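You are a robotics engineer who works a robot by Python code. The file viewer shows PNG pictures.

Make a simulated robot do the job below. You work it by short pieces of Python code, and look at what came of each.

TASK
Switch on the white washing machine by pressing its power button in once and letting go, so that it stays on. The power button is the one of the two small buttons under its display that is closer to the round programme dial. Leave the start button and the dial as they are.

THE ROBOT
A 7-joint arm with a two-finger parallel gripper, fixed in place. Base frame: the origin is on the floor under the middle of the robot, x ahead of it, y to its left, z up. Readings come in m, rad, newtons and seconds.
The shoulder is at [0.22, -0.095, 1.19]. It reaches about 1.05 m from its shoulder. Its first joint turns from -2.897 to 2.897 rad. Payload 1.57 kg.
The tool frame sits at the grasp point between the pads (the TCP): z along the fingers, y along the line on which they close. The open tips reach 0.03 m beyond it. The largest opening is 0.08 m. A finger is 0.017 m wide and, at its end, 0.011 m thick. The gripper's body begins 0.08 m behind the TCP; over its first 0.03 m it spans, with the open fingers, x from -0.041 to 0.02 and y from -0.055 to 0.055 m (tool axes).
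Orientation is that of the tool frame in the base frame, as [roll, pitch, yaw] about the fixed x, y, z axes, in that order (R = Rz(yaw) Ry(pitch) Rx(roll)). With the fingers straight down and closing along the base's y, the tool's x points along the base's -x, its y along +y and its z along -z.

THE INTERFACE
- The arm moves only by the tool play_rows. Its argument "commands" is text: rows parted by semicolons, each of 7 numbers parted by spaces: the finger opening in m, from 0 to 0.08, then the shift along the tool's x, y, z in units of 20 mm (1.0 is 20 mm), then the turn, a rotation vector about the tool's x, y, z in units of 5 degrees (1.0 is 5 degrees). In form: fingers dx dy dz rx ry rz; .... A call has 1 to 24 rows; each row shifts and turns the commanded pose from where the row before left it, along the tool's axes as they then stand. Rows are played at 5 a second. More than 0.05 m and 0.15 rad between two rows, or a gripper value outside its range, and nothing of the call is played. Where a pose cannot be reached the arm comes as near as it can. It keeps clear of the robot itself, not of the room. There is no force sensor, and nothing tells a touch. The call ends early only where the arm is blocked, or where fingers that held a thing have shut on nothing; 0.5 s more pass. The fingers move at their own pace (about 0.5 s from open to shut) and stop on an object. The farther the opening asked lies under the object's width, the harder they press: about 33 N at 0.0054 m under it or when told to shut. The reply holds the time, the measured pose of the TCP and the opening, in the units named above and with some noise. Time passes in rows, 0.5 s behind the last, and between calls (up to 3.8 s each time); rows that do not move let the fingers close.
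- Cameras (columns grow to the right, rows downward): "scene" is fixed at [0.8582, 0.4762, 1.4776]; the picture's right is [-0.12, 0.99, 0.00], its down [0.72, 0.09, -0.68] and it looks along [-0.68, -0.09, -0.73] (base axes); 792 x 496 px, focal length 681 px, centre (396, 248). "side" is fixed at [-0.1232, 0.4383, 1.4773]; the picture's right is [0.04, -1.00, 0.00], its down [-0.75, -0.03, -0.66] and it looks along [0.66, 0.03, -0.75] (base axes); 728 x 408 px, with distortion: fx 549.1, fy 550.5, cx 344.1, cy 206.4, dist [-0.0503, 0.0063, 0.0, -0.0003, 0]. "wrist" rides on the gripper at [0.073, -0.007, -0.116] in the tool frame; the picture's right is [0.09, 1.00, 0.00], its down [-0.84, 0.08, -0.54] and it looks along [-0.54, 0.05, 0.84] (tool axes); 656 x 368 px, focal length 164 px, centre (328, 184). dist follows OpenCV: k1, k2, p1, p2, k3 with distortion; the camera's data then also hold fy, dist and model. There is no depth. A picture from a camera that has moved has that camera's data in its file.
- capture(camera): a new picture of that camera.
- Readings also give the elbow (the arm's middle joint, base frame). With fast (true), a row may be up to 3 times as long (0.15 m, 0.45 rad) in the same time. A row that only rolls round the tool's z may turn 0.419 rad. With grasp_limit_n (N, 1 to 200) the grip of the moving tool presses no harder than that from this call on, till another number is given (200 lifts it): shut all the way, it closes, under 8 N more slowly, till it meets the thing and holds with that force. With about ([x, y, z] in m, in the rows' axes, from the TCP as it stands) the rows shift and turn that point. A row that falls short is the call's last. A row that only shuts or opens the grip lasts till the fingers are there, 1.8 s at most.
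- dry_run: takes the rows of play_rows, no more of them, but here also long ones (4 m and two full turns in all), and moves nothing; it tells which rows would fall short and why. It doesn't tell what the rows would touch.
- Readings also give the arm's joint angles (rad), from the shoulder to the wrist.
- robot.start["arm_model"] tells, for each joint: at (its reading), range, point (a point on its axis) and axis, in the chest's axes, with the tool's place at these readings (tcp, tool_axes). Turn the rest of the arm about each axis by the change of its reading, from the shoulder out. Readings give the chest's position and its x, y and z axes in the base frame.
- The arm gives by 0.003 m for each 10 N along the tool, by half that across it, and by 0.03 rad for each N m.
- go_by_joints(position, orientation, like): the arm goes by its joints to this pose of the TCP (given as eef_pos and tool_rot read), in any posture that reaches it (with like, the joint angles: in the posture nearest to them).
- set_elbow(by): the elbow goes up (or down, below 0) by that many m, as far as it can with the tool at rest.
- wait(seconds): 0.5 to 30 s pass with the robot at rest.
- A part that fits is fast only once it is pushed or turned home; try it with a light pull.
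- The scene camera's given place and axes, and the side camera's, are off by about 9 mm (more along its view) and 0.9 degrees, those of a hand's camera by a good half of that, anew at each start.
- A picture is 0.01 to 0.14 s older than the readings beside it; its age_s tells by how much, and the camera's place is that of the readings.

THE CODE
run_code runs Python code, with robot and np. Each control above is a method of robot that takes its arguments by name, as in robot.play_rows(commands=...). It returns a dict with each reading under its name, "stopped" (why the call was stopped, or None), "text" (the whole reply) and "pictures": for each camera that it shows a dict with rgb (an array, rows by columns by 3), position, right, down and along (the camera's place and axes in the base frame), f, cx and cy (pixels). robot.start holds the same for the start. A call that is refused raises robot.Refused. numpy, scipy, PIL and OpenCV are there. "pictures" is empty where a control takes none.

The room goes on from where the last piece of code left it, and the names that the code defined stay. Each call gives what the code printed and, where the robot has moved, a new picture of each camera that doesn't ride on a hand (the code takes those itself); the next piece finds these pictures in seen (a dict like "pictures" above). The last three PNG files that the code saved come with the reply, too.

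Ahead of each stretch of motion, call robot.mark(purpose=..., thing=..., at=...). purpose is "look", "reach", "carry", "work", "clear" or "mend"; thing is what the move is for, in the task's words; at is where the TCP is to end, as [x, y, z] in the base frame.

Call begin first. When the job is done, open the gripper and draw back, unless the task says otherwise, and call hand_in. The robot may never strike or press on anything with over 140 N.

Request:
begin()

```text
The code runs in /workdir/runs/start0.
time: 0.0
eef_pos: [0.5204, 0.1723, 0.9551]
tool_rot: [-3.14, 0.001, -3.141]
width: 0.0801
joint angles: [-0.764, 0.541, -0.042, 2.328, 0.002, 0.316, 0.571]
elbow: [0.406, 0.0835, 1.542]
chest position: [0.2209, 0.0002, 1.1892]
chest axes: [[1.0, -0.0002, -0.0009], [0.0002, 1.0, -0.0001], [0.0009, 0.0001, 1.0]]
at 0 s; pictures: scene, side
```

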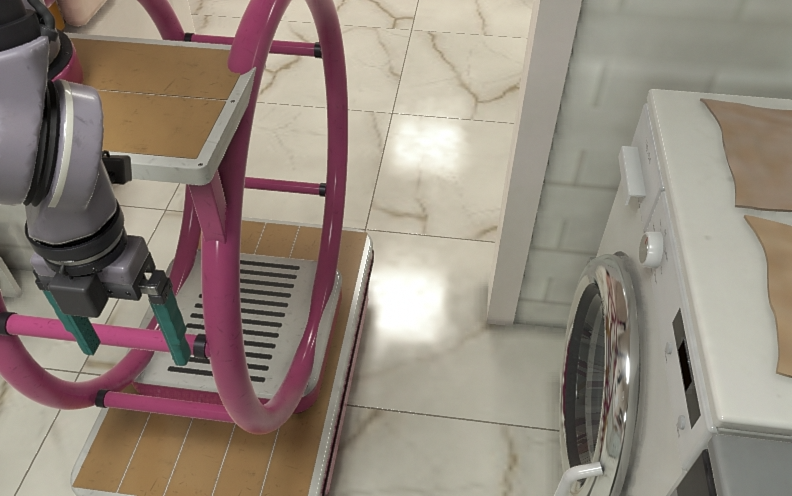

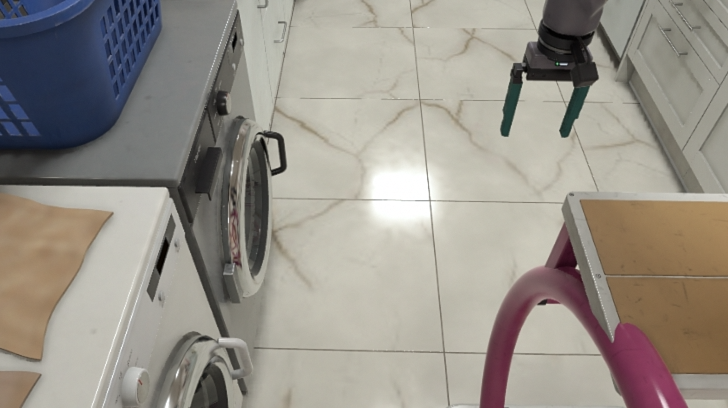

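```python
from PIL import Image
import cv2
print(robot.start.keys())
print(robot.start['arm_model'])
P={}
for c in ['scene','side','wrist']:
    r=robot.capture(camera=c)
    p=r['pictures'][c]; P[c]=p
    print(c,{k:v for k,v in p.items() if k!='rgb'})
def crop(p,x0,y0,x1,y1,s,name):
    im=Image.fromarray(p['rgb'][y0:y1,x0:x1]).resize(((x1-x0)*s,(y1-y0)*s),Image.BICUBIC); im.save(name)
crop(P['scene'],610,210,750,460,5,'a.png')
crop(P['side'],100,180,230,408,5,'b.png')
crop(P['wrist'],0,0,656,368,2,'c.png')
```

```text
dict_keys(['stopped', 'text', 'time', 'eef_pos', 'tool_rot', 'width', 'joint angles', 'elbow', 'chest position', 'chest axes', 'pictures', 'arm_model'])
{'at': [-0.76411, 0.54053, -0.04259, 2.32844, 0.0014, 0.31643, 0.57002], 'range': [[-2.86234, 2.86234], [-1.46608, 2.05949], [-2.56563, 2.56563], [0.03491, 2.56563], [-2.86234, 2.86234], [-2.86234, 2.86234], [-3.00197, 3.00197]], 'point': [[-0.0009, -0.0951, -0.1493], [-0.001, -0.0951, 0.0007], [0.0473, -0.0487, 0.1125], [0.1864, 0.0823, 0.3526], [0.2421, 0.1287, 0.2449], [0.2987, 0.1716, -0.0074], [0.2988, 0.1716, -0.0774]], 'axis': [[0.0009, 0.0001, -1.0], [-0.6919, 0.722, -0.0005], [0.3708, 0.3559, 0.8578], [-0.6649, 0.7466, -0.0224], [0.2162, 0.1637, -0.9625], [-0.4668, 0.7291, -0.5005], [0.0009, 0.0001, -1.0]], 'slides': [False, False, False, False, False, False, False], 'tcp': [0.2989, 0.1716, -0.2324], 'tool_axes': [[-1.0, 0.0001, -0.0009], [0.0001, 1.0, 0.0001], [0.0009, 0.0001, -1.0]]}
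scene {'position': array([0.8582, 0.4762, 1.4776]), 'right': array([-0.1246,  0.9922,  0.    ]), 'down': array([ 0.7234,  0.0908, -0.6844]), 'along': array([-0.6791, -0.0852, -0.7291]), 'f': 681.4, 'cx': 396.0, 'cy': 248.0, 'age_s': 0.101}
side {'position': array([-0.1232,  0.4383,  1.4773]), 'right': array([ 0.0401, -0.9992,  0.    ]), 'down': array([-0.7496, -0.0301, -0.6612]), 'along': array([ 0.6607,  0.0265, -0.7502]), 'f': 549.1, 'cx': 344.1, 'cy': 206.4, 'fy': 550.5, 'dist': array([-0.0503,  0.0063,  0.    , -0.0003,  0.    ]), 'model': 'radial', 'age_s': 0.069}
wrist {'position': array([0.4494, 0.1649, 1.0717]), 'right': array([-0.0915,  0.9958,  0.0013]), 'down': array([0.8369, 0.0762, 0.542 ]), 'along': array([ 0.5396,  0.0507, -0.8404]), 'f': 164.4, 'cx': 328.0, 'cy': 184.0, 'age_s': 0.038}
at 0 s; pictures: a.png, b.png, c.png
```

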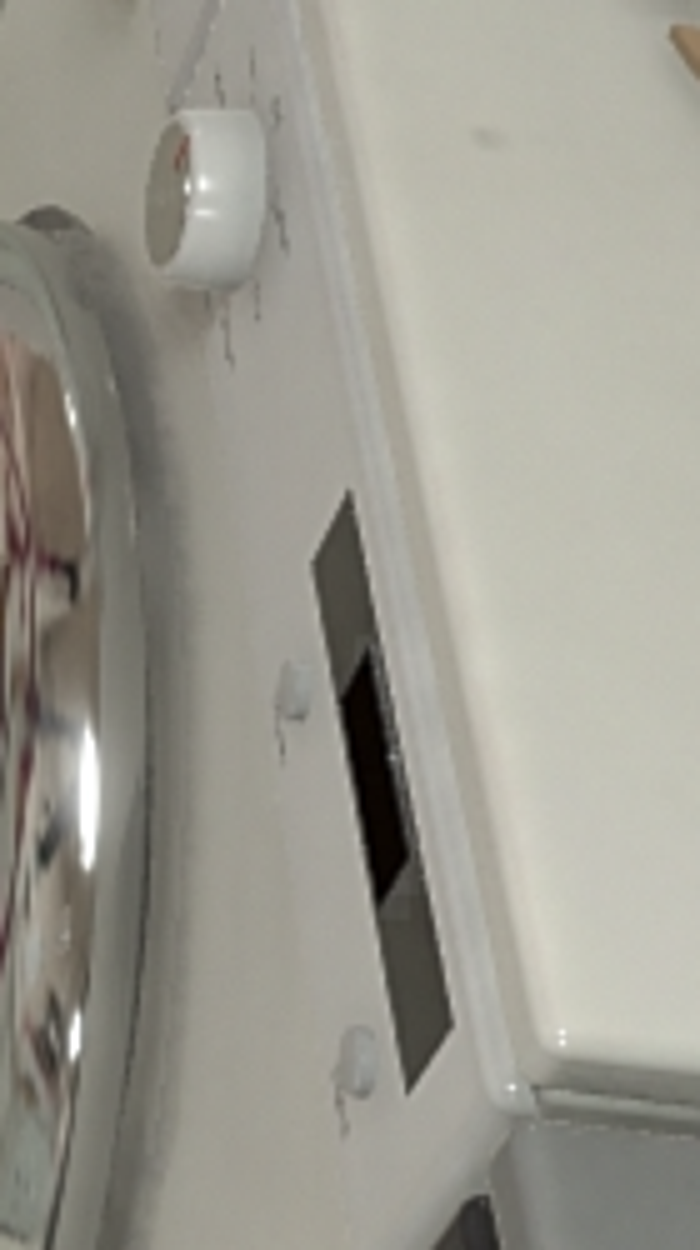

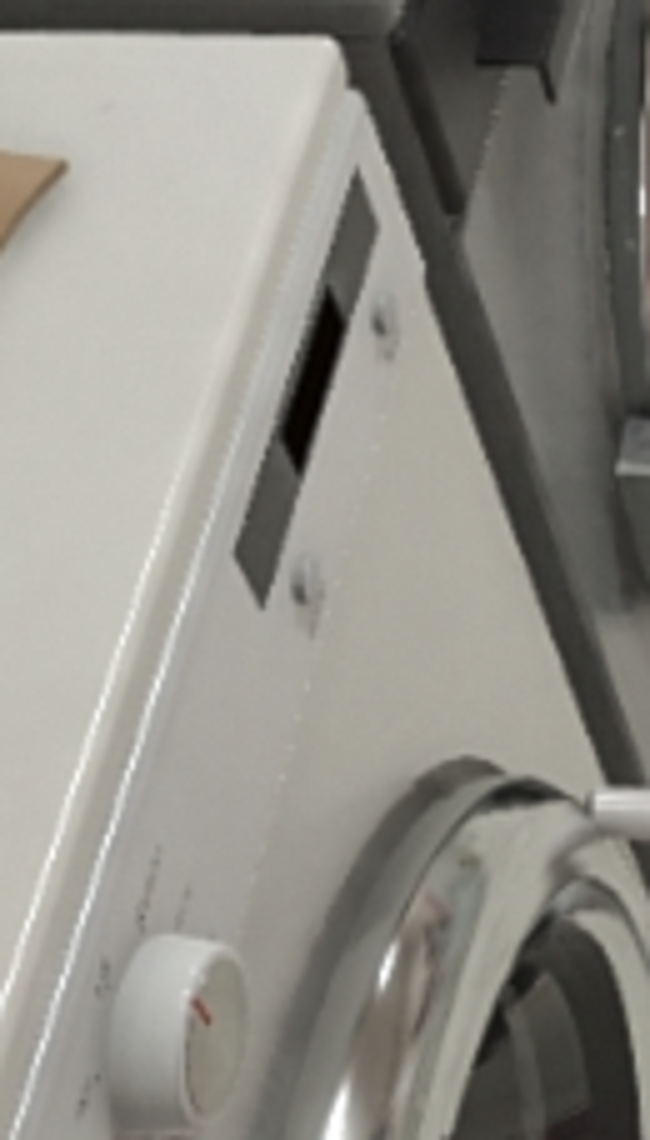

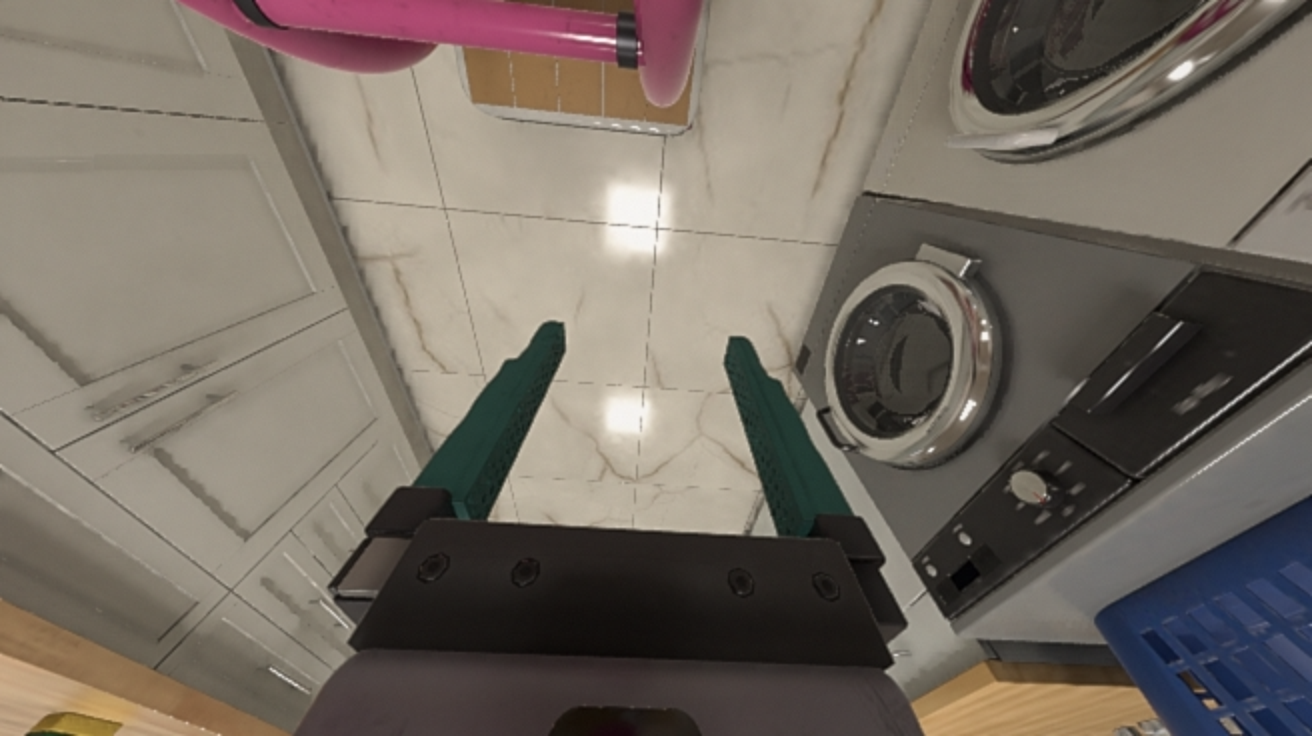

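```python
def ray(p,u,v):
    if 'dist' in p:
        K=np.array([[p['f'],0,p['cx']],[0,p['fy'],p['cy']],[0,0,1]])
        x,y=cv2.undistortPoints(np.array([[[u,v]]],float),K,np.array(p['dist']))[0,0]
    else:
        x=(u-p['cx'])/p['f'];y=(v-p['cy'])/p['f']
    d=np.array(p['along'])+x*np.array(p['right'])+y*np.array(p['down'])
    return np.array(p['position']),d/np.linalg.norm(d)
def tri(rs):
    A=np.zeros((3,3));b=np.zeros(3)
    for o,d in rs:
        M=np.eye(3)-np.outer(d,d);A+=M;b+=M@o
    X=np.linalg.solve(A,b)
    return X,[np.linalg.norm(np.cross(X-o,d)) for o,d in rs]
def proj(p,X):
    d=np.array(X)-p['position'];z=d@p['along'];x=d@p['right']/z;y=d@p['down']/z
    if 'dist' in p:
        r2=x*x+y*y;k=1+p['dist'][0]*r2+p['dist'][1]*r2*r2
        return np.array([p['cx']+p['f']*x*k,p['cy']+p['fy']*y*k])
    return np.array([p['cx']+p['f']*x,p['cy']+p['f']*y])
np.set_printoptions(precision=4,suppress=True)
F={'power':((286,690),(304,582)),'start':((349,1062),(384,316)),'dial':((167,196),(216,1035)),
'dTL':((350,490),(235,552)),'dBL':((312,565),(263,609)),'dTR':((454,1025),(358,168)),'dBR':((408,1095),(379,226)),'corner':((510,1100),(355,92))}
FP={}
for k,(a,b) in F.items():
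    a=(a[0]/5+610,a[1]/5+210);b=(b[0]/5+100,b[1]/5+180);FP[k]=(a,b)
    print(k,*tri([ray(P['scene'],*a),ray(P['side'],*b)]))
for s in (1,-1):
    X=np.array([0.5204,0.1723+s*0.0455,0.9251])
    print([proj(P[c],X) for c in P])
crop(P['scene'],30,260,230,390,5,'a.png')
crop(P['side'],480,50,620,150,7,'b.png')
```

```text
power [0.3189 0.748  0.7554] [np.float64(0.008746270139651886), np.float64(0.008746270139651626)]
start [0.4235 0.7482 0.754 ] [np.float64(0.00850113649575444), np.float64(0.008501136495754399)]
dial [0.166  0.7298 0.7744] [np.float64(0.010638081991150806), np.float64(0.010638081991150504)]
dTL [0.2961 0.7503 0.8085] [np.float64(0.010150708341650138), np.float64(0.010150708341650225)]
dBL [0.2959 0.7501 0.7776] [np.float64(0.010045789429248553), np.float64(0.010045789429248681)]
dTR [0.4437 0.7506 0.8068] [np.float64(0.00965776078691129), np.float64(0.009657760786911324)]
dBR [0.4441 0.7505 0.7765] [np.float64(0.00929278471395377), np.float64(0.009292784713953636)]
corner [0.4672 0.7547 0.8176] [np.float64(0.009521535931885958), np.float64(0.009521535931885986)]
[array([172.8104, 362.8823]), array([505.3775, 133.6851]), array([374.0478, 167.9738])]
[array([ 82.4877, 353.0318]), array([564.7721, 135.5439]), array([282.0258, 160.367 ])]
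at 0 s; pictures: a.png, b.png
```

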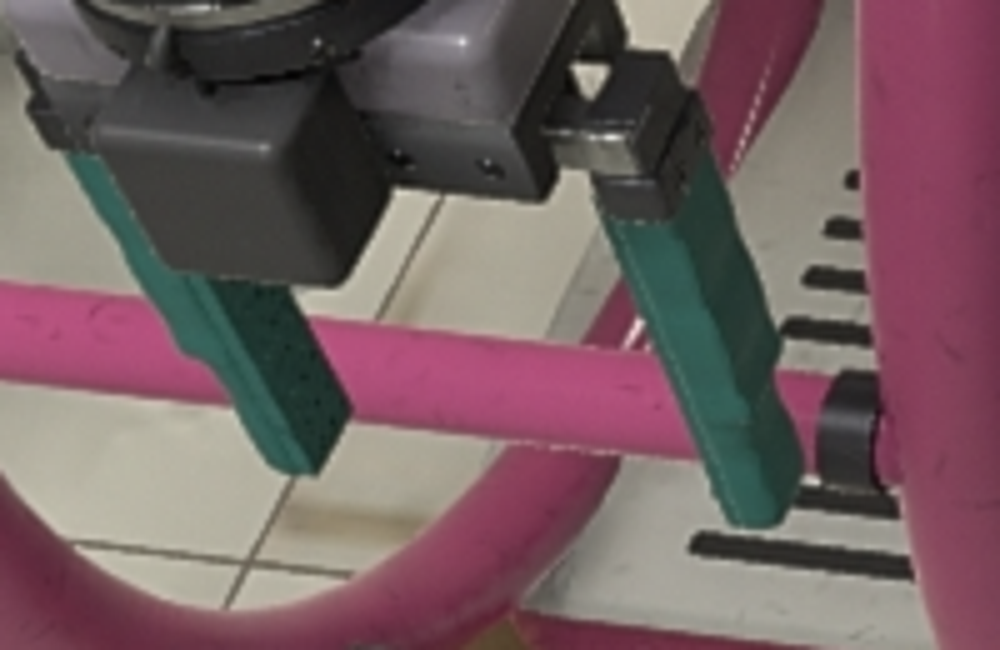

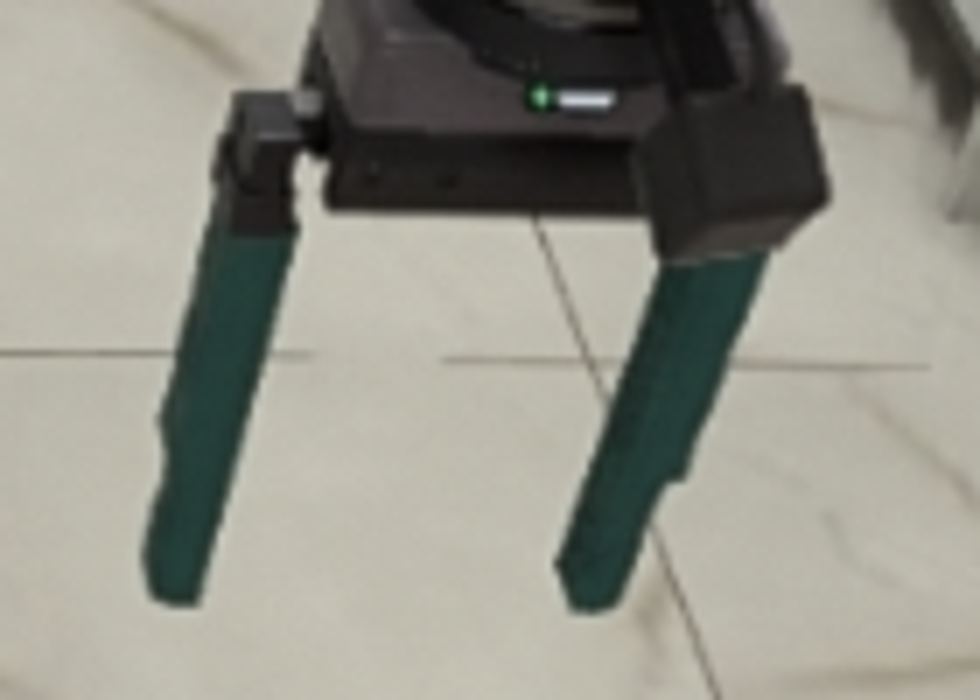

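```python
from scipy.spatial.transform import Rotation as Ro
print('table corner',tri([ray(P['scene'],207,170),ray(P['side'],570,194)]))
def rows_to(p0,R0,poses,widths):
    out=[];p=np.array(p0);R=R0
    for (q,Q),w in zip(poses,widths):
        d=R.inv().apply(np.array(q)-p)/0.02
        rv=np.degrees((R.inv()*Q).as_rotvec())/5
        out.append(' '.join(['%.4f'%w]+['%.4f'%v for v in (*d,*rv)]))
        p=np.array(q);R=Q
    return '; '.join(out)
def line(p0,R0,p1,R1,n,ease=True):
    rv=(R0.inv()*R1).as_rotvec();o=[]
    for i in range(1,n+1):
        t=i/n
        if ease:t=0.5*t+0.5*(3*t*t-2*t**3)
        o.append((np.array(p0)+(np.array(p1)-p0)*t,R0*Ro.from_rotvec(rv*t)))
    return o
p0=np.array(r['eef_pos']);R0=Ro.from_euler('xyz',r['tool_rot'])
print(p0,r['tool_rot'])
Rdown=Ro.from_matrix(np.diag([-1,1,-1.]))
B=np.array([0.319,0.748,0.755])
for tilt in (0,10,15,20,30):
    R1=Ro.from_euler('x',90-tilt,degrees=True)*Rdown
    z=R1.apply([0,0,1])
    pe=B-0.03*z+[0,0.01,0]; p1=pe-[0,0.1,0]
    poses=line(p0,R0,p1,R1,16)+line(p1,R1,pe,R1,4)
    d=robot.dry_run(commands=rows_to(p0,R0,poses,[0]*20))
    print(tilt,z,d['text'])
```

```text
table corner (array([0.3224, 0.1962, 1.0017]), [np.float64(0.007655985221867604), np.float64(0.007655985221867696)])
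Traceback (most recent call last):
  File "code3", line 19, in <module>
    p0=np.array(r['eef_pos']);R0=Ro.from_euler('xyz',r['tool_rot'])
                ~^^^^^^^^^^^
KeyError: 'eef_pos'
at 0 s; pictures: none, as the robot has not moved
```

```python
r=robot.start
p0=np.array(r['eef_pos']);R0=Ro.from_euler('xyz',r['tool_rot'])
print(p0,r['tool_rot'])
Rdown=Ro.from_matrix(np.diag([-1,1,-1.]))
B=np.array([0.319,0.748,0.755])
for tilt in (0,10,15,20,30):
    R1=Ro.from_euler('x',90-tilt,degrees=True)*Rdown
    z=R1.apply([0,0,1])
    pe=B-0.03*z+[0,0.01,0]; p1=pe-[0,0.1,0]
    poses=line(p0,R0,p1,R1,16)+line(p1,R1,pe,R1,4)
    d=robot.dry_run(commands=rows_to(p0,R0,poses,[0]*20))
    print(tilt,z,d['text'])
```

```text
[0.5204 0.1723 0.9551] [-3.14, 0.001, -3.141]
0 [ 0.  1. -0.] every row is in reach
10 [ 0.      0.9848 -0.1736] every row is in reach
15 [ 0.      0.9659 -0.2588] every row is in reach
20 [ 0.      0.9397 -0.342 ] every row is in reach
30 [ 0.     0.866 -0.5  ] every row is in reach
at 0 s; pictures: scene, side
```

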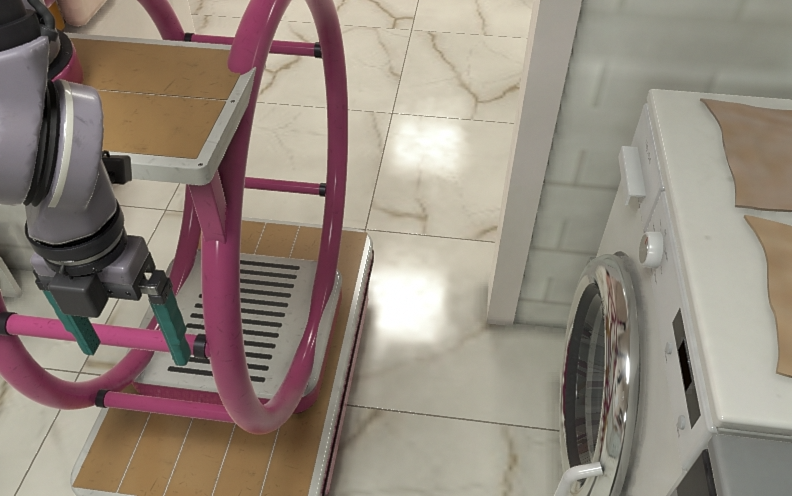

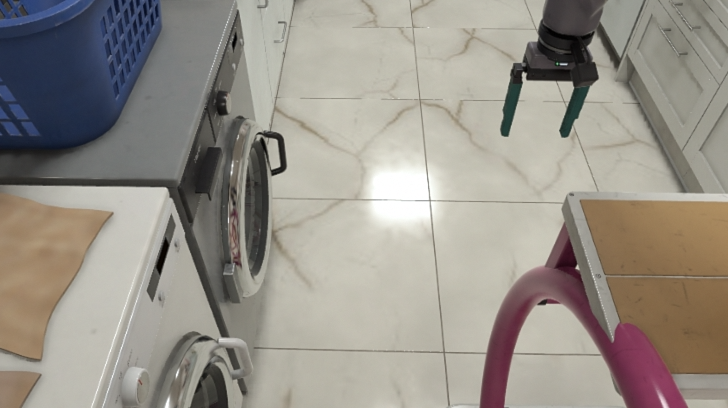

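```python
def avgcap(c,n=6):
    ps=[robot.capture(camera=c)['pictures'][c] for _ in range(n)]
    p=dict(ps[-1]);p['rgb']=np.mean([q['rgb'] for q in ps],0).round().astype(np.uint8)
    for k in ('position','right','down','along'):p[k]=np.mean([q[k] for q in ps],0)
    return p
P0={c:avgcap(c) for c in P}
R1=Ro.from_euler('x',80,degrees=True)*Rdown
z=R1.apply([0,0,1])
p1=B-0.03*z-[0,0.06,0]
C=np.array([p0,[0.51,0.40,0.92],[0.35,0.54,0.78],p1])
ts=np.linspace(0,1,400)
cur=np.array([(1-t)**3*C[0]+3*(1-t)**2*t*C[1]+3*(1-t)*t*t*C[2]+t**3*C[3] for t in ts])
s=np.r_[0,np.cumsum(np.linalg.norm(np.diff(cur,axis=0),axis=1))];L=s[-1];s/=L
n=18;rv=(R0.inv()*R1).as_rotvec();poses=[]
for i in range(1,n+1):
    t=i/n;t=0.2*t+0.8*(3*t*t-2*t**3)
    poses.append((np.array([np.interp(t,s,cur[:,k]) for k in range(3)]),R0*Ro.from_rotvec(rv*t)))
cmd=rows_to(p0,R0,poses,[0]*n)
d=robot.dry_run(commands=cmd);print(L,d['text'])
if 'every row is in reach' in d['text']:
    robot.mark(purpose='reach',thing='power button of the white washing machine',at=p1.tolist())
    r=robot.play_rows(commands=cmd);print(r['text'],p1)
    P1={c:avgcap(c) for c in P}
    crop(P1['scene'],560,270,720,440,6,'a.png')
    crop(P1['side'],120,220,280,350,7,'b.png')
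    crop(P1['wrist'],0,0,656,368,2,'c.png')
```

```text
0.5684968852578816 every row is in reach
time: 4.8
eef_pos: [0.3177, 0.658, 0.7621]
tool_rot: [1.747, 0.003, -3.141]
width: 0.0002
joint angles: [-0.731, 1.841, 0.908, 1.466, -0.367, -1.026, 1.009]
elbow: [0.5061, 0.2042, 1.0513]
joints allow a turn about the tool's z of: [2.269, -5.76]
chest position: [0.2214, 0.0011, 1.1894]
chest axes: [[1.0, 0.0, -0.0008], [0.0, 1.0, -0.0007], [0.0008, 0.0007, 1.0]] [0.319  0.6585 0.7602]
at 5 s; pictures: scene, side, a.png, b.png, c.png
```

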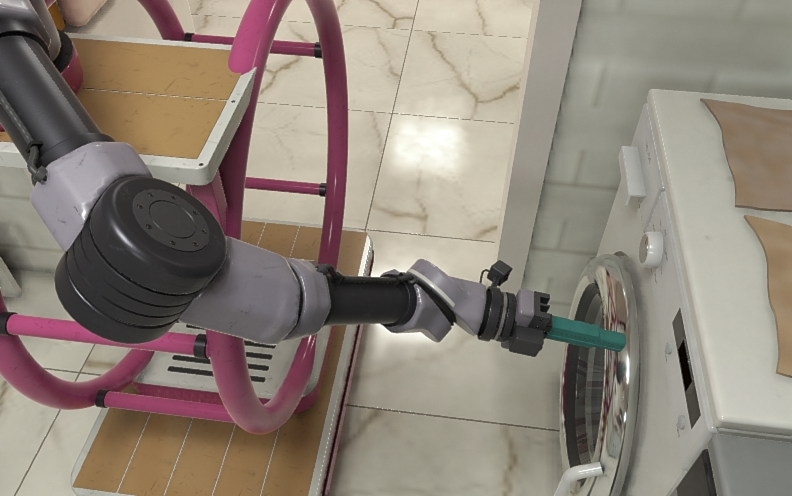

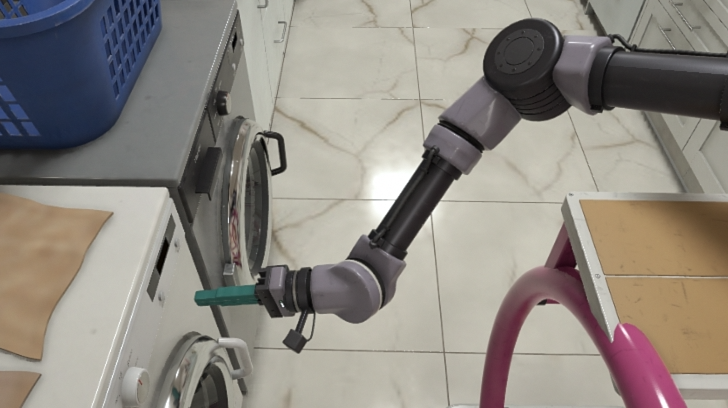

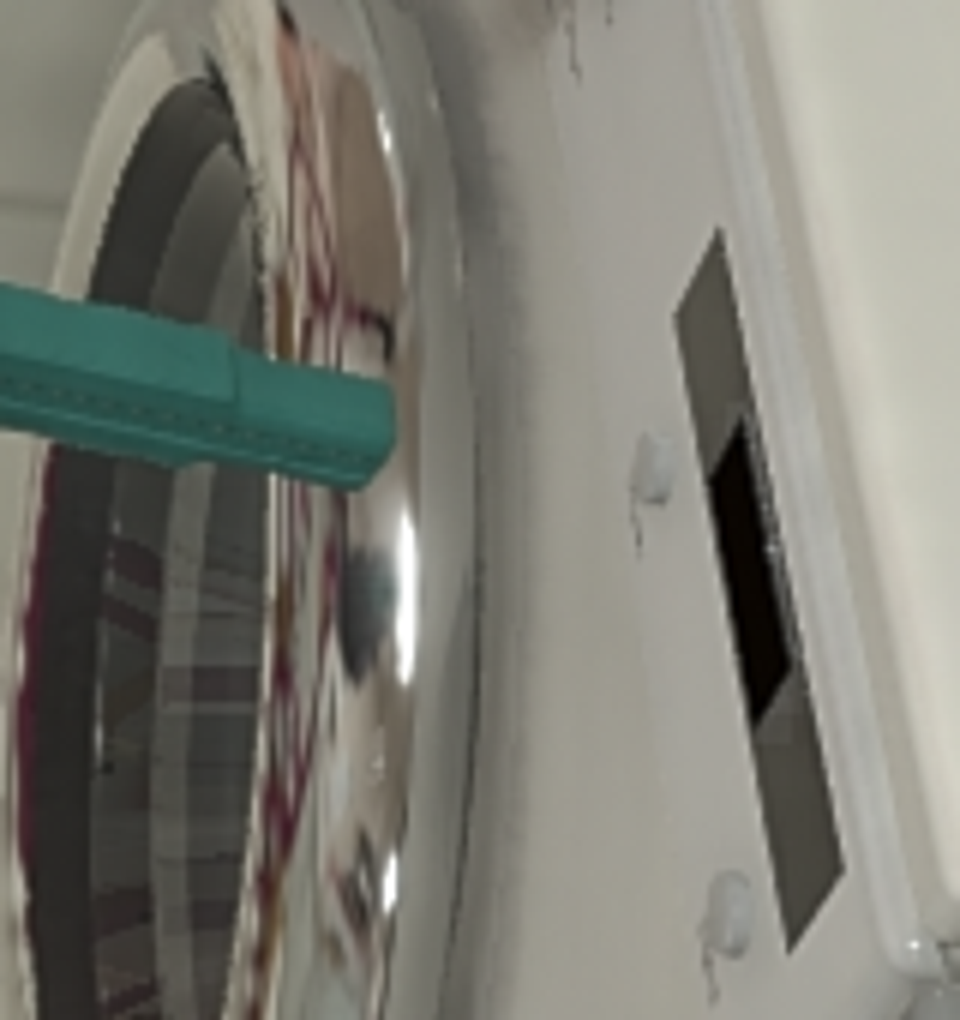

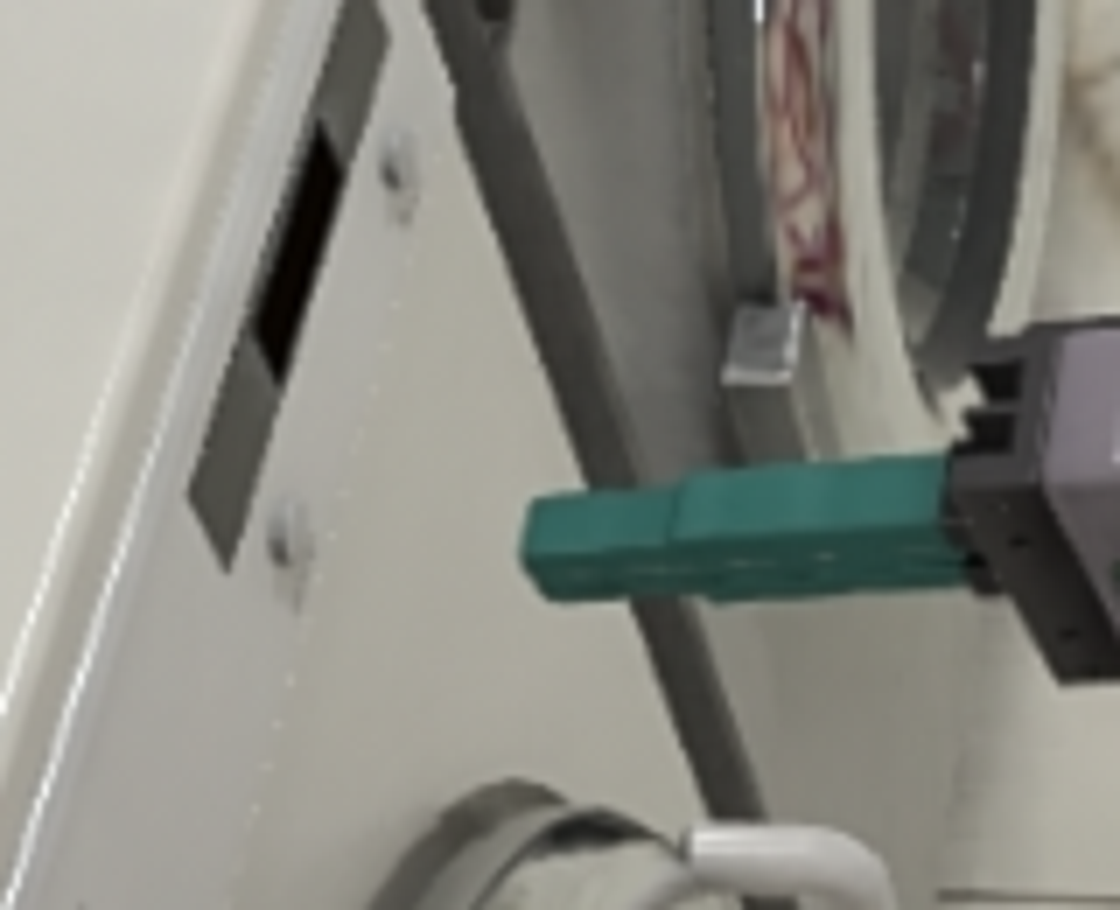

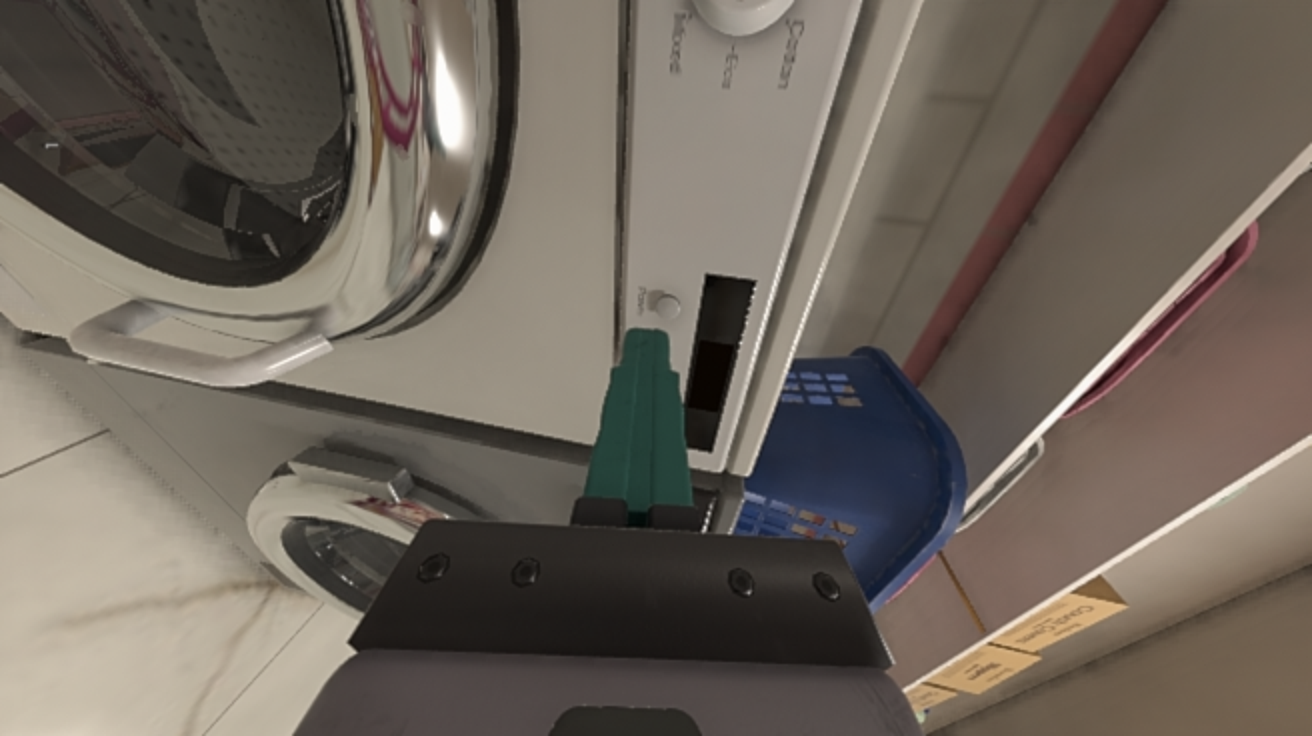

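```python
from PIL import ImageDraw
pm=np.array(r['eef_pos']);Rm=Ro.from_euler('xyz',r['tool_rot'])
def zoom(p,x0,y0,x1,y1,s,name,pts=(),off=(0,0),gain=1.0):
    a=p['rgb'][y0:y1,x0:x1].astype(float);a=np.clip((a-a.mean())*gain+a.mean(),0,255).astype(np.uint8)
    im=Image.fromarray(a).resize(((x1-x0)*s,(y1-y0)*s),Image.BICUBIC);D=ImageDraw.Draw(im)
    for poly in pts:
        q=[tuple((proj(p,X)+off-[x0,y0])*s) for X in poly]
        D.line(q+[q[0]],fill=(255,0,0),width=1)
    im.save(name)
def tipbox(pm,Rm):return [pm+Rm.apply([a*0.0085,b*0.011,0.03]) for a,b in((1,1),(1,-1),(-1,-1),(-1,1))]
tb=tipbox(pm,Rm)
zoom(P1['scene'],600,320,685,370,14,'a.png',[tb],gain=1.5)
zoom(P1['side'],145,275,225,320,14,'b.png',[tb],gain=1.5)
zoom(P1['wrist'],295,130,385,195,14,'c.png',[tb],gain=1.5)
print({k:v for k,v in P1['wrist'].items() if k!='rgb'})
```

```text
{'position': array([0.2468, 0.5428, 0.7761]), 'right': array([-0.0923,  0.1725,  0.9806]), 'down': array([ 0.8368, -0.5203,  0.1703]), 'along': array([ 0.5397,  0.8363, -0.0964]), 'f': 164.4, 'cx': 328.0, 'cy': 184.0, 'age_s': 0.035}
at 5 s; pictures: a.png, b.png, c.png
```

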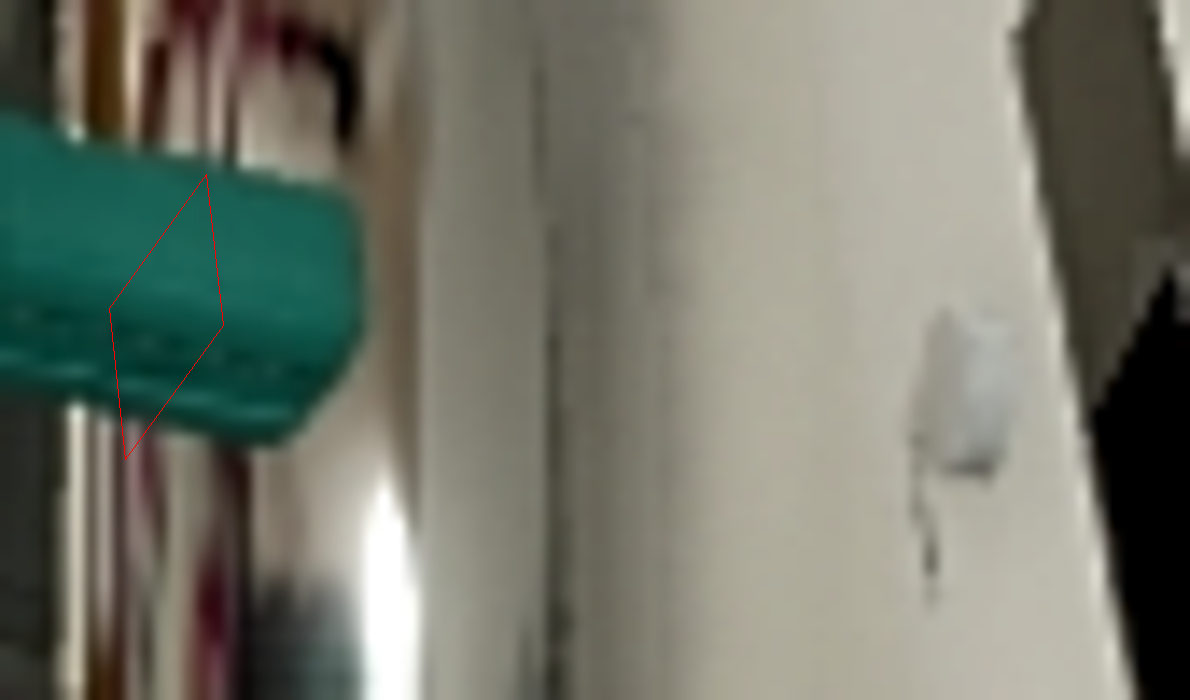

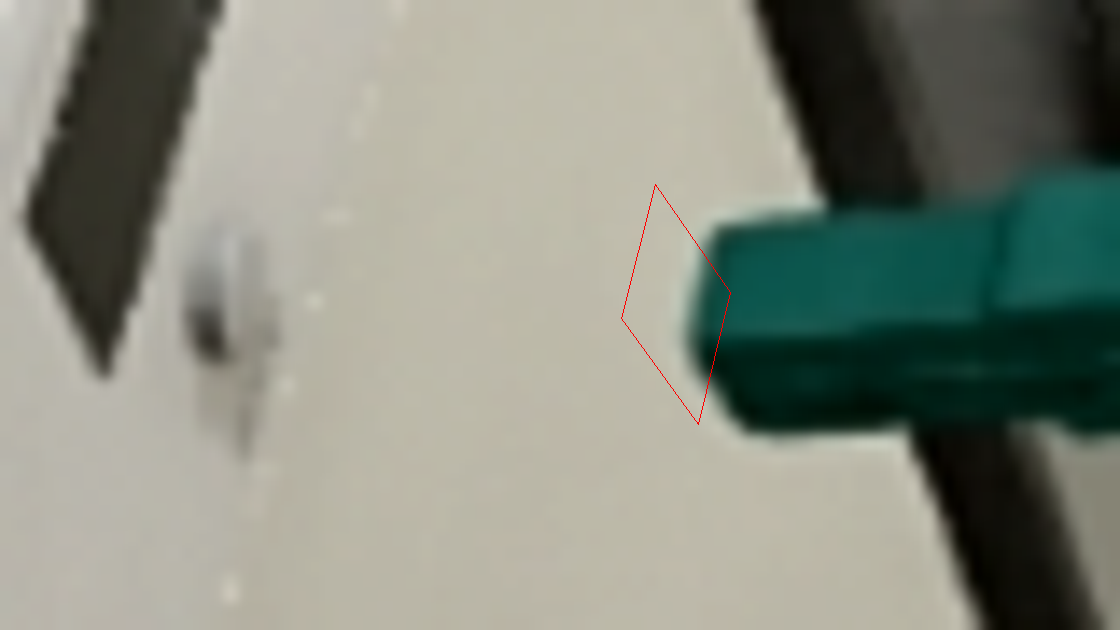

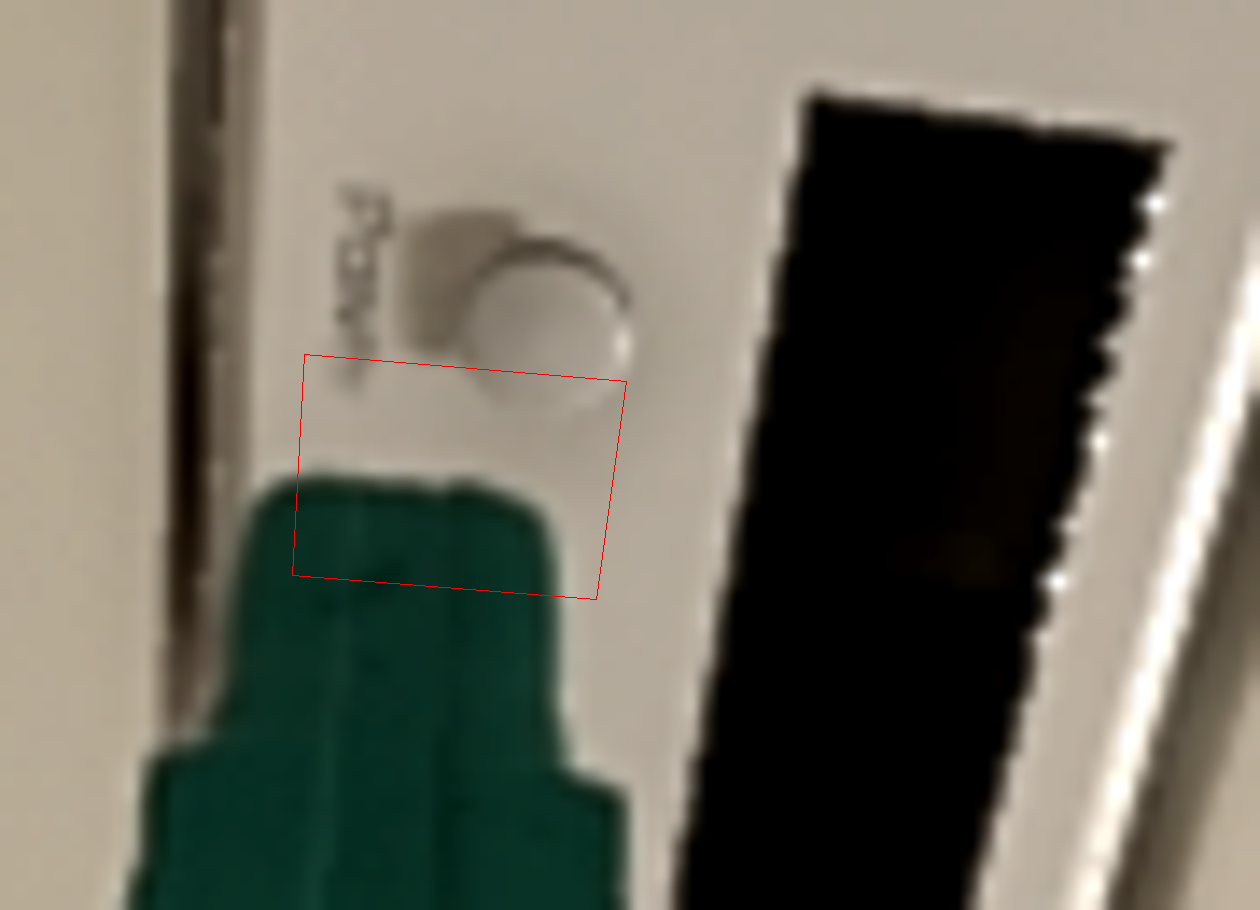

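```python
off={'scene':np.array([148,-2])/14,'side':np.array([60,22])/14,'wrist':np.array([-62,108])/14}
bu={'scene':np.array([938,388])/14+[600,320],'side':np.array([250,298])/14+[145,275],'wrist':np.array([547,338])/14+[295,130]}
for cs in (['scene','side'],['scene','wrist'],['side','wrist'],list(bu)):
    print(cs,tri([ray(P1[c],*(bu[c]-off[c])) for c in cs]))
W={'dTL':np.array([1175,143])/14+[295,130],'dBL':np.array([806,88])/14+[295,130],'dTR':np.array([712,451])/2}
for k,(a,b) in FP.items():
    X,e=tri([ray(P1['scene'],*(np.array(a)-off['scene'])),ray(P1['side'],*(np.array(b)-off['side']))])
    print(k,X,np.array(e),proj(P1['wrist'],X)+off['wrist'],W.get(k))
tip=pm+Rm.apply([0,0,0.03]);print('tip',tip)
from scipy.optimize import least_squares
def adj(p,x):
    q=dict(p);Q=Ro.from_rotvec(x[3:6]);q['position']=p['position']+x[:3]
    for k in('right','down','along'):q[k]=Q.apply(p[k])
    return q
names=['btn','dTL','dBL','dTR','dBR','dial'];cams=['scene','side','wrist']
obs=[(c,'btn',bu[c]) for c in cams]+[('wrist',k,W[k]) for k in W]
for k in names[1:]:obs+=[('scene',k,np.array(FP[k][0])),('side',k,np.array(FP[k][1]))]
kn=[(c,tip,proj(P1[c],tip)+off[c]) for c in cams]
kn+=[('scene',np.array([0.5204,0.2178,0.9251]),np.array([765,495])/5+[30,260]),('scene',np.array([0.5204,0.1268,0.9251]),np.array([312,443])/5+[30,260]),
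('side',np.array([0.5204,0.2178,0.9251]),np.array([171,584])/7+[480,50]),('side',np.array([0.5204,0.1268,0.9251]),np.array([588,591])/7+[480,50])]
def res(x):
    Cc={c:adj(P1[c],x[6*i:6*i+6]) for i,c in enumerate(cams)};X=dict(zip(names,x[18:].reshape(-1,3)));o=[]
    for c,k,u in obs:o+=list((proj(Cc[c],X[k])-u)/0.6)
    for c,Y,u in kn:o+=list((proj(Cc[c],Y)-u)/0.8)
    for i,c in enumerate(cams):
        s=0.55 if c=='wrist' else 1
        o+=list(x[6*i:6*i+3]/(0.008*s))+list(x[6*i+3:6*i+6]/(0.013*s))
    return o
x0=np.r_[np.zeros(18),np.tile(B,len(names))]
sol=least_squares(res,x0);print(sol.cost,sol.x[:18].reshape(3,6));print(dict(zip(names,sol.x[18:].reshape(-1,3))))
print(np.sqrt(np.diag(np.linalg.inv(sol.jac.T@sol.jac)))[18:21])
```

```text
['scene', 'side'] (array([0.319 , 0.7427, 0.7569]), [np.float64(0.0004910474531063167), np.float64(0.0004910474531063994)])
['scene', 'wrist'] (array([0.3191, 0.743 , 0.7599]), [np.float64(0.0016628630043408576), np.float64(0.0016628630043407598)])
['side', 'wrist'] (array([0.3166, 0.7404, 0.7611]), [np.float64(0.00024347214094034336), np.float64(0.00024347214094028972)])
['scene', 'side', 'wrist'] (array([0.3185, 0.7423, 0.7594]), [np.float64(0.0017945415343279863), np.float64(0.0012724599761366115), np.float64(0.0019290493462689776)])
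power [0.3187 0.7445 0.7565] [0.0009 0.0009] [330.5914 153.9006] None
start [0.4234 0.7457 0.7548] [0.0009 0.0009] [322.1993 215.4644] None
dial [0.1659 0.725  0.7759] [0.0008 0.0008] [382.0846 -54.0515] None
dTL [0.2956 0.7467 0.8095] [0.001 0.001] [377.4038 141.1433] [378.9286 140.2143]
dBL [0.2955 0.7465 0.7787] [0.0006 0.0006] [351.3173 137.4937] [352.5714 136.2857]
dTR [0.4434 0.7484 0.8074] [0.0008 0.0008] [352.2816 229.2881] [356.  225.5]
dBR [0.4439 0.7482 0.7772] [0.0001 0.0001] [334.3833 226.157 ] None
corner [0.4668 0.7528 0.8181] [0.0008 0.0008] [355.899  238.1189] None
tip [0.3177 0.6875 0.7568]
6.844151231131871 [[ 0.0006 -0.0068 -0.0043 -0.      0.0004  0.0095]
 [-0.0068 -0.0028  0.0045  0.0123 -0.004  -0.0046]
 [-0.0083  0.001   0.0031  0.0011  0.0028 -0.0011]]
{'btn': array([0.3195, 0.7421, 0.7595]), 'dTL': array([0.2956, 0.7463, 0.811 ]), 'dBL': array([0.2954, 0.7464, 0.7796]), 'dTR': array([0.4436, 0.747 , 0.8103]), 'dBR': array([0.4442, 0.7466, 0.7803]), 'dial': array([0.165 , 0.726 , 0.7757])}
[0.0009 0.001  0.001 ]
at 5 s; pictures: none, as the robot has not moved
```

```python
goal=np.array([0.319,0.7485,0.7562]);dv=goal-tip
fr=np.cumsum([0.010,0.016,0.014,0.009,0.005,0.004,0.003]);fr/=fr[-1]
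poses=[(pm+dv*f,R1) for f in fr]
robot.mark(purpose='work',thing='power button of the white washing machine',at=(pm+dv).tolist())
r2=robot.play_rows(commands=rows_to(pm,R1,poses,[0]*len(poses)));print(r2['text'],pm+dv)
P2={c:avgcap(c,2) for c in P}
zoom(P2['scene'],630,300,720,440,7,'a.png')
zoom(P2['side'],135,225,215,320,10,'b.png')
zoom(P2['wrist'],275,120,415,260,7,'c.png')
```

```text
time: 6.4
eef_pos: [0.3193, 0.7135, 0.7627]
tool_rot: [1.741, 0.002, 3.141]
width: 0.0002
joint angles: [-0.84, 1.85, 0.935, 1.26, -0.405, -0.906, 1.058]
elbow: [0.4724, 0.2317, 1.0465]
joints allow a turn about the tool's z of: [2.269, -5.76]
chest position: [0.22, 0.0006, 1.1888]
chest axes: [[1.0, -0.0001, -0.0008], [0.0001, 1.0, -0.0001], [0.0008, 0.0001, 1.0]] [0.319  0.719  0.7615]
at 6 s; pictures: scene, side, a.png, b.png, c.png
```

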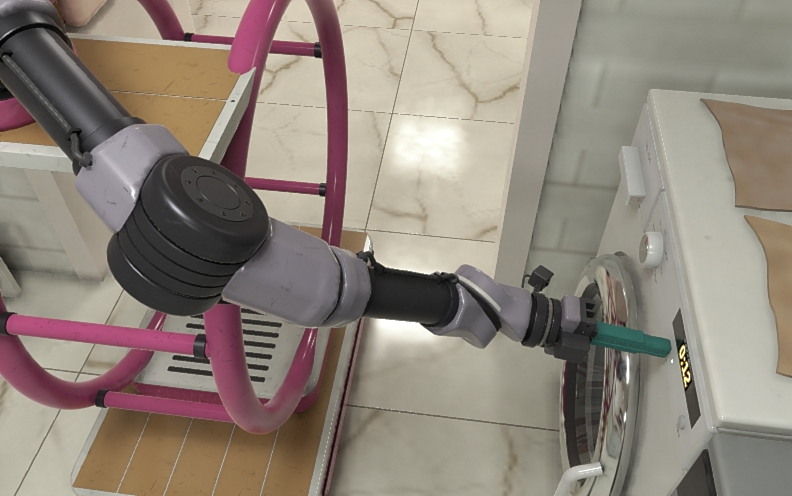

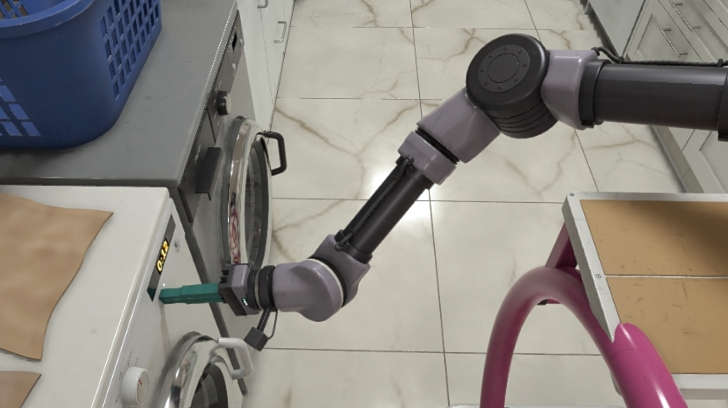

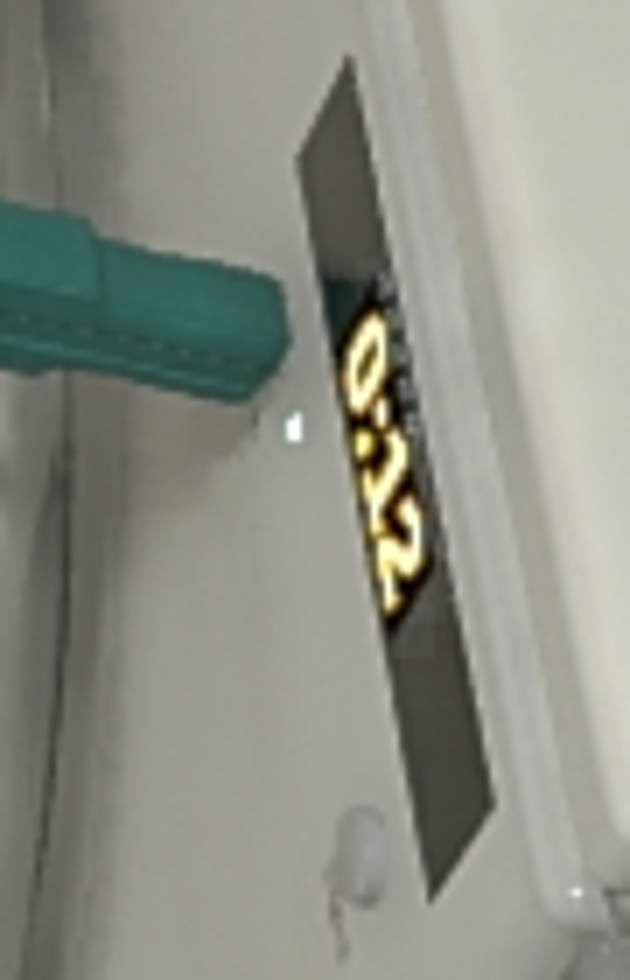

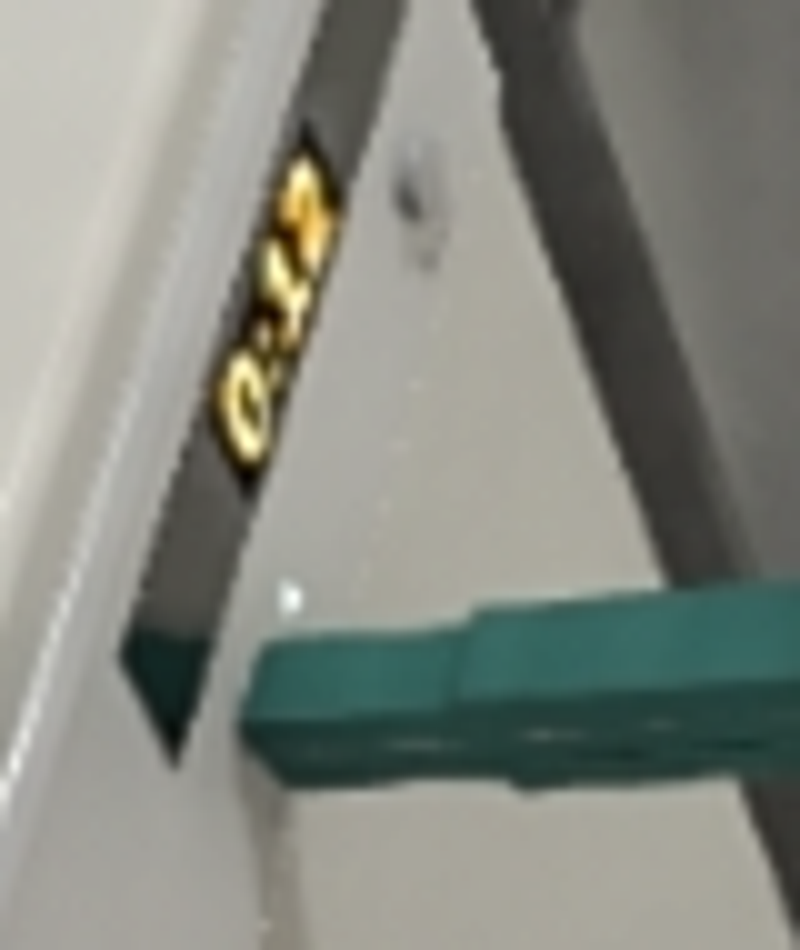

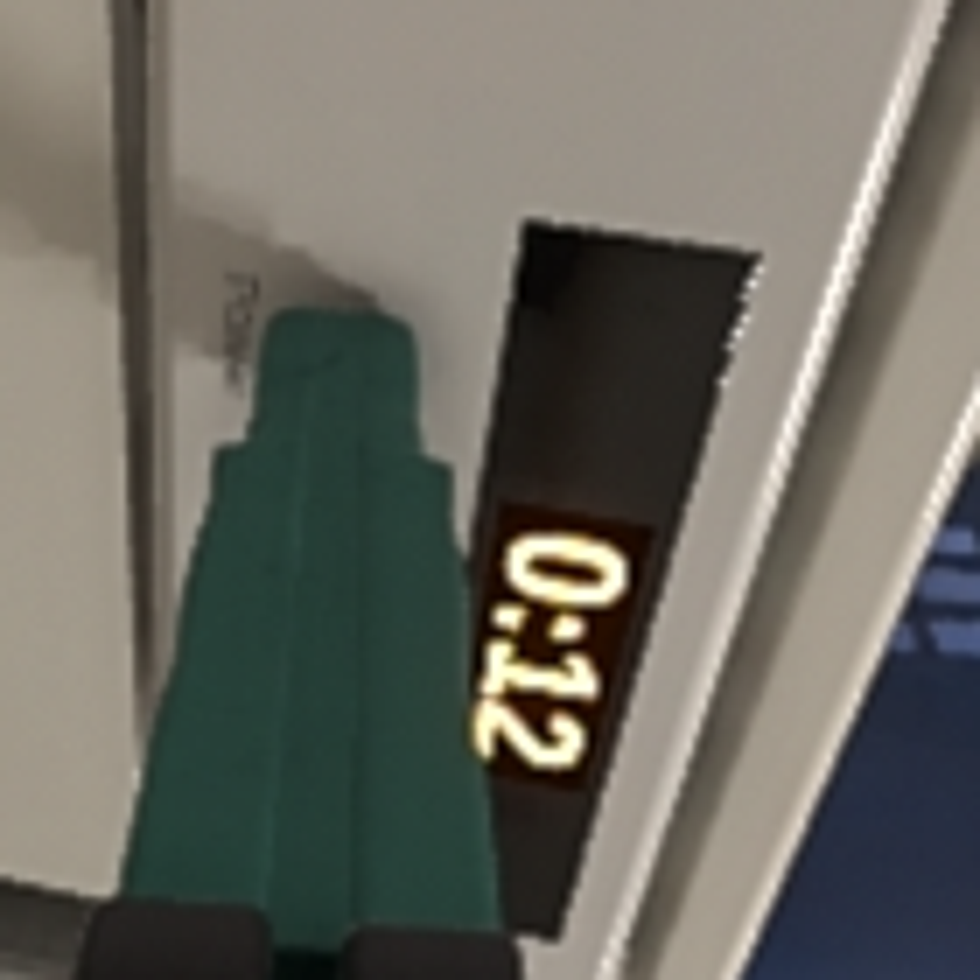

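```python
pc=pm+dv
ds=[[0,-0.010,0],[0,-0.028,0],[0.001,-0.052,0.002],[0.004,-0.078,0.005],[0.008,-0.102,0.009],[0.012,-0.120,0.013],[0.014,-0.128,0.015]]
poses=[(pc+d,R1) for d in np.array(ds)]
robot.mark(purpose='clear',thing='power button of the white washing machine',at=poses[-1][0].tolist())
r3=robot.play_rows(commands=rows_to(pc,R1,poses,[0,0,0,0.08,0.08,0.08,0.08]));print(r3['text'])
P3={c:avgcap(c,3) for c in P}
Image.fromarray(np.hstack([P0['scene']['rgb'][215:445,620:720],P3['scene']['rgb'][215:445,620:720]])).resize((1000,1150),Image.BICUBIC).save('a.png')
Image.fromarray(np.hstack([P0['side']['rgb'][205:408,110:200],P3['side']['rgb'][205:408,110:200]])).resize((900,1015),Image.BICUBIC).save('b.png')
crop(P3['wrist'],0,0,656,368,2,'c.png')
```

```text
time: 8.3
eef_pos: [0.3353, 0.591, 0.7778]
tool_rot: [1.745, -0.004, 3.137]
width: 0.0798
joint angles: [-0.583, 1.813, 0.867, 1.689, -0.36, -1.119, 0.967]
elbow: [0.5494, 0.1614, 1.0582]
joints allow a turn about the tool's z of: [2.443, -5.934]
chest position: [0.221, -0.0, 1.1898]
chest axes: [[1.0, 0.0, -0.0009], [0.0, 1.0, -0.0006], [0.0009, 0.0006, 1.0]]
at 8 s; pictures: scene, side, a.png, b.png, c.png
```

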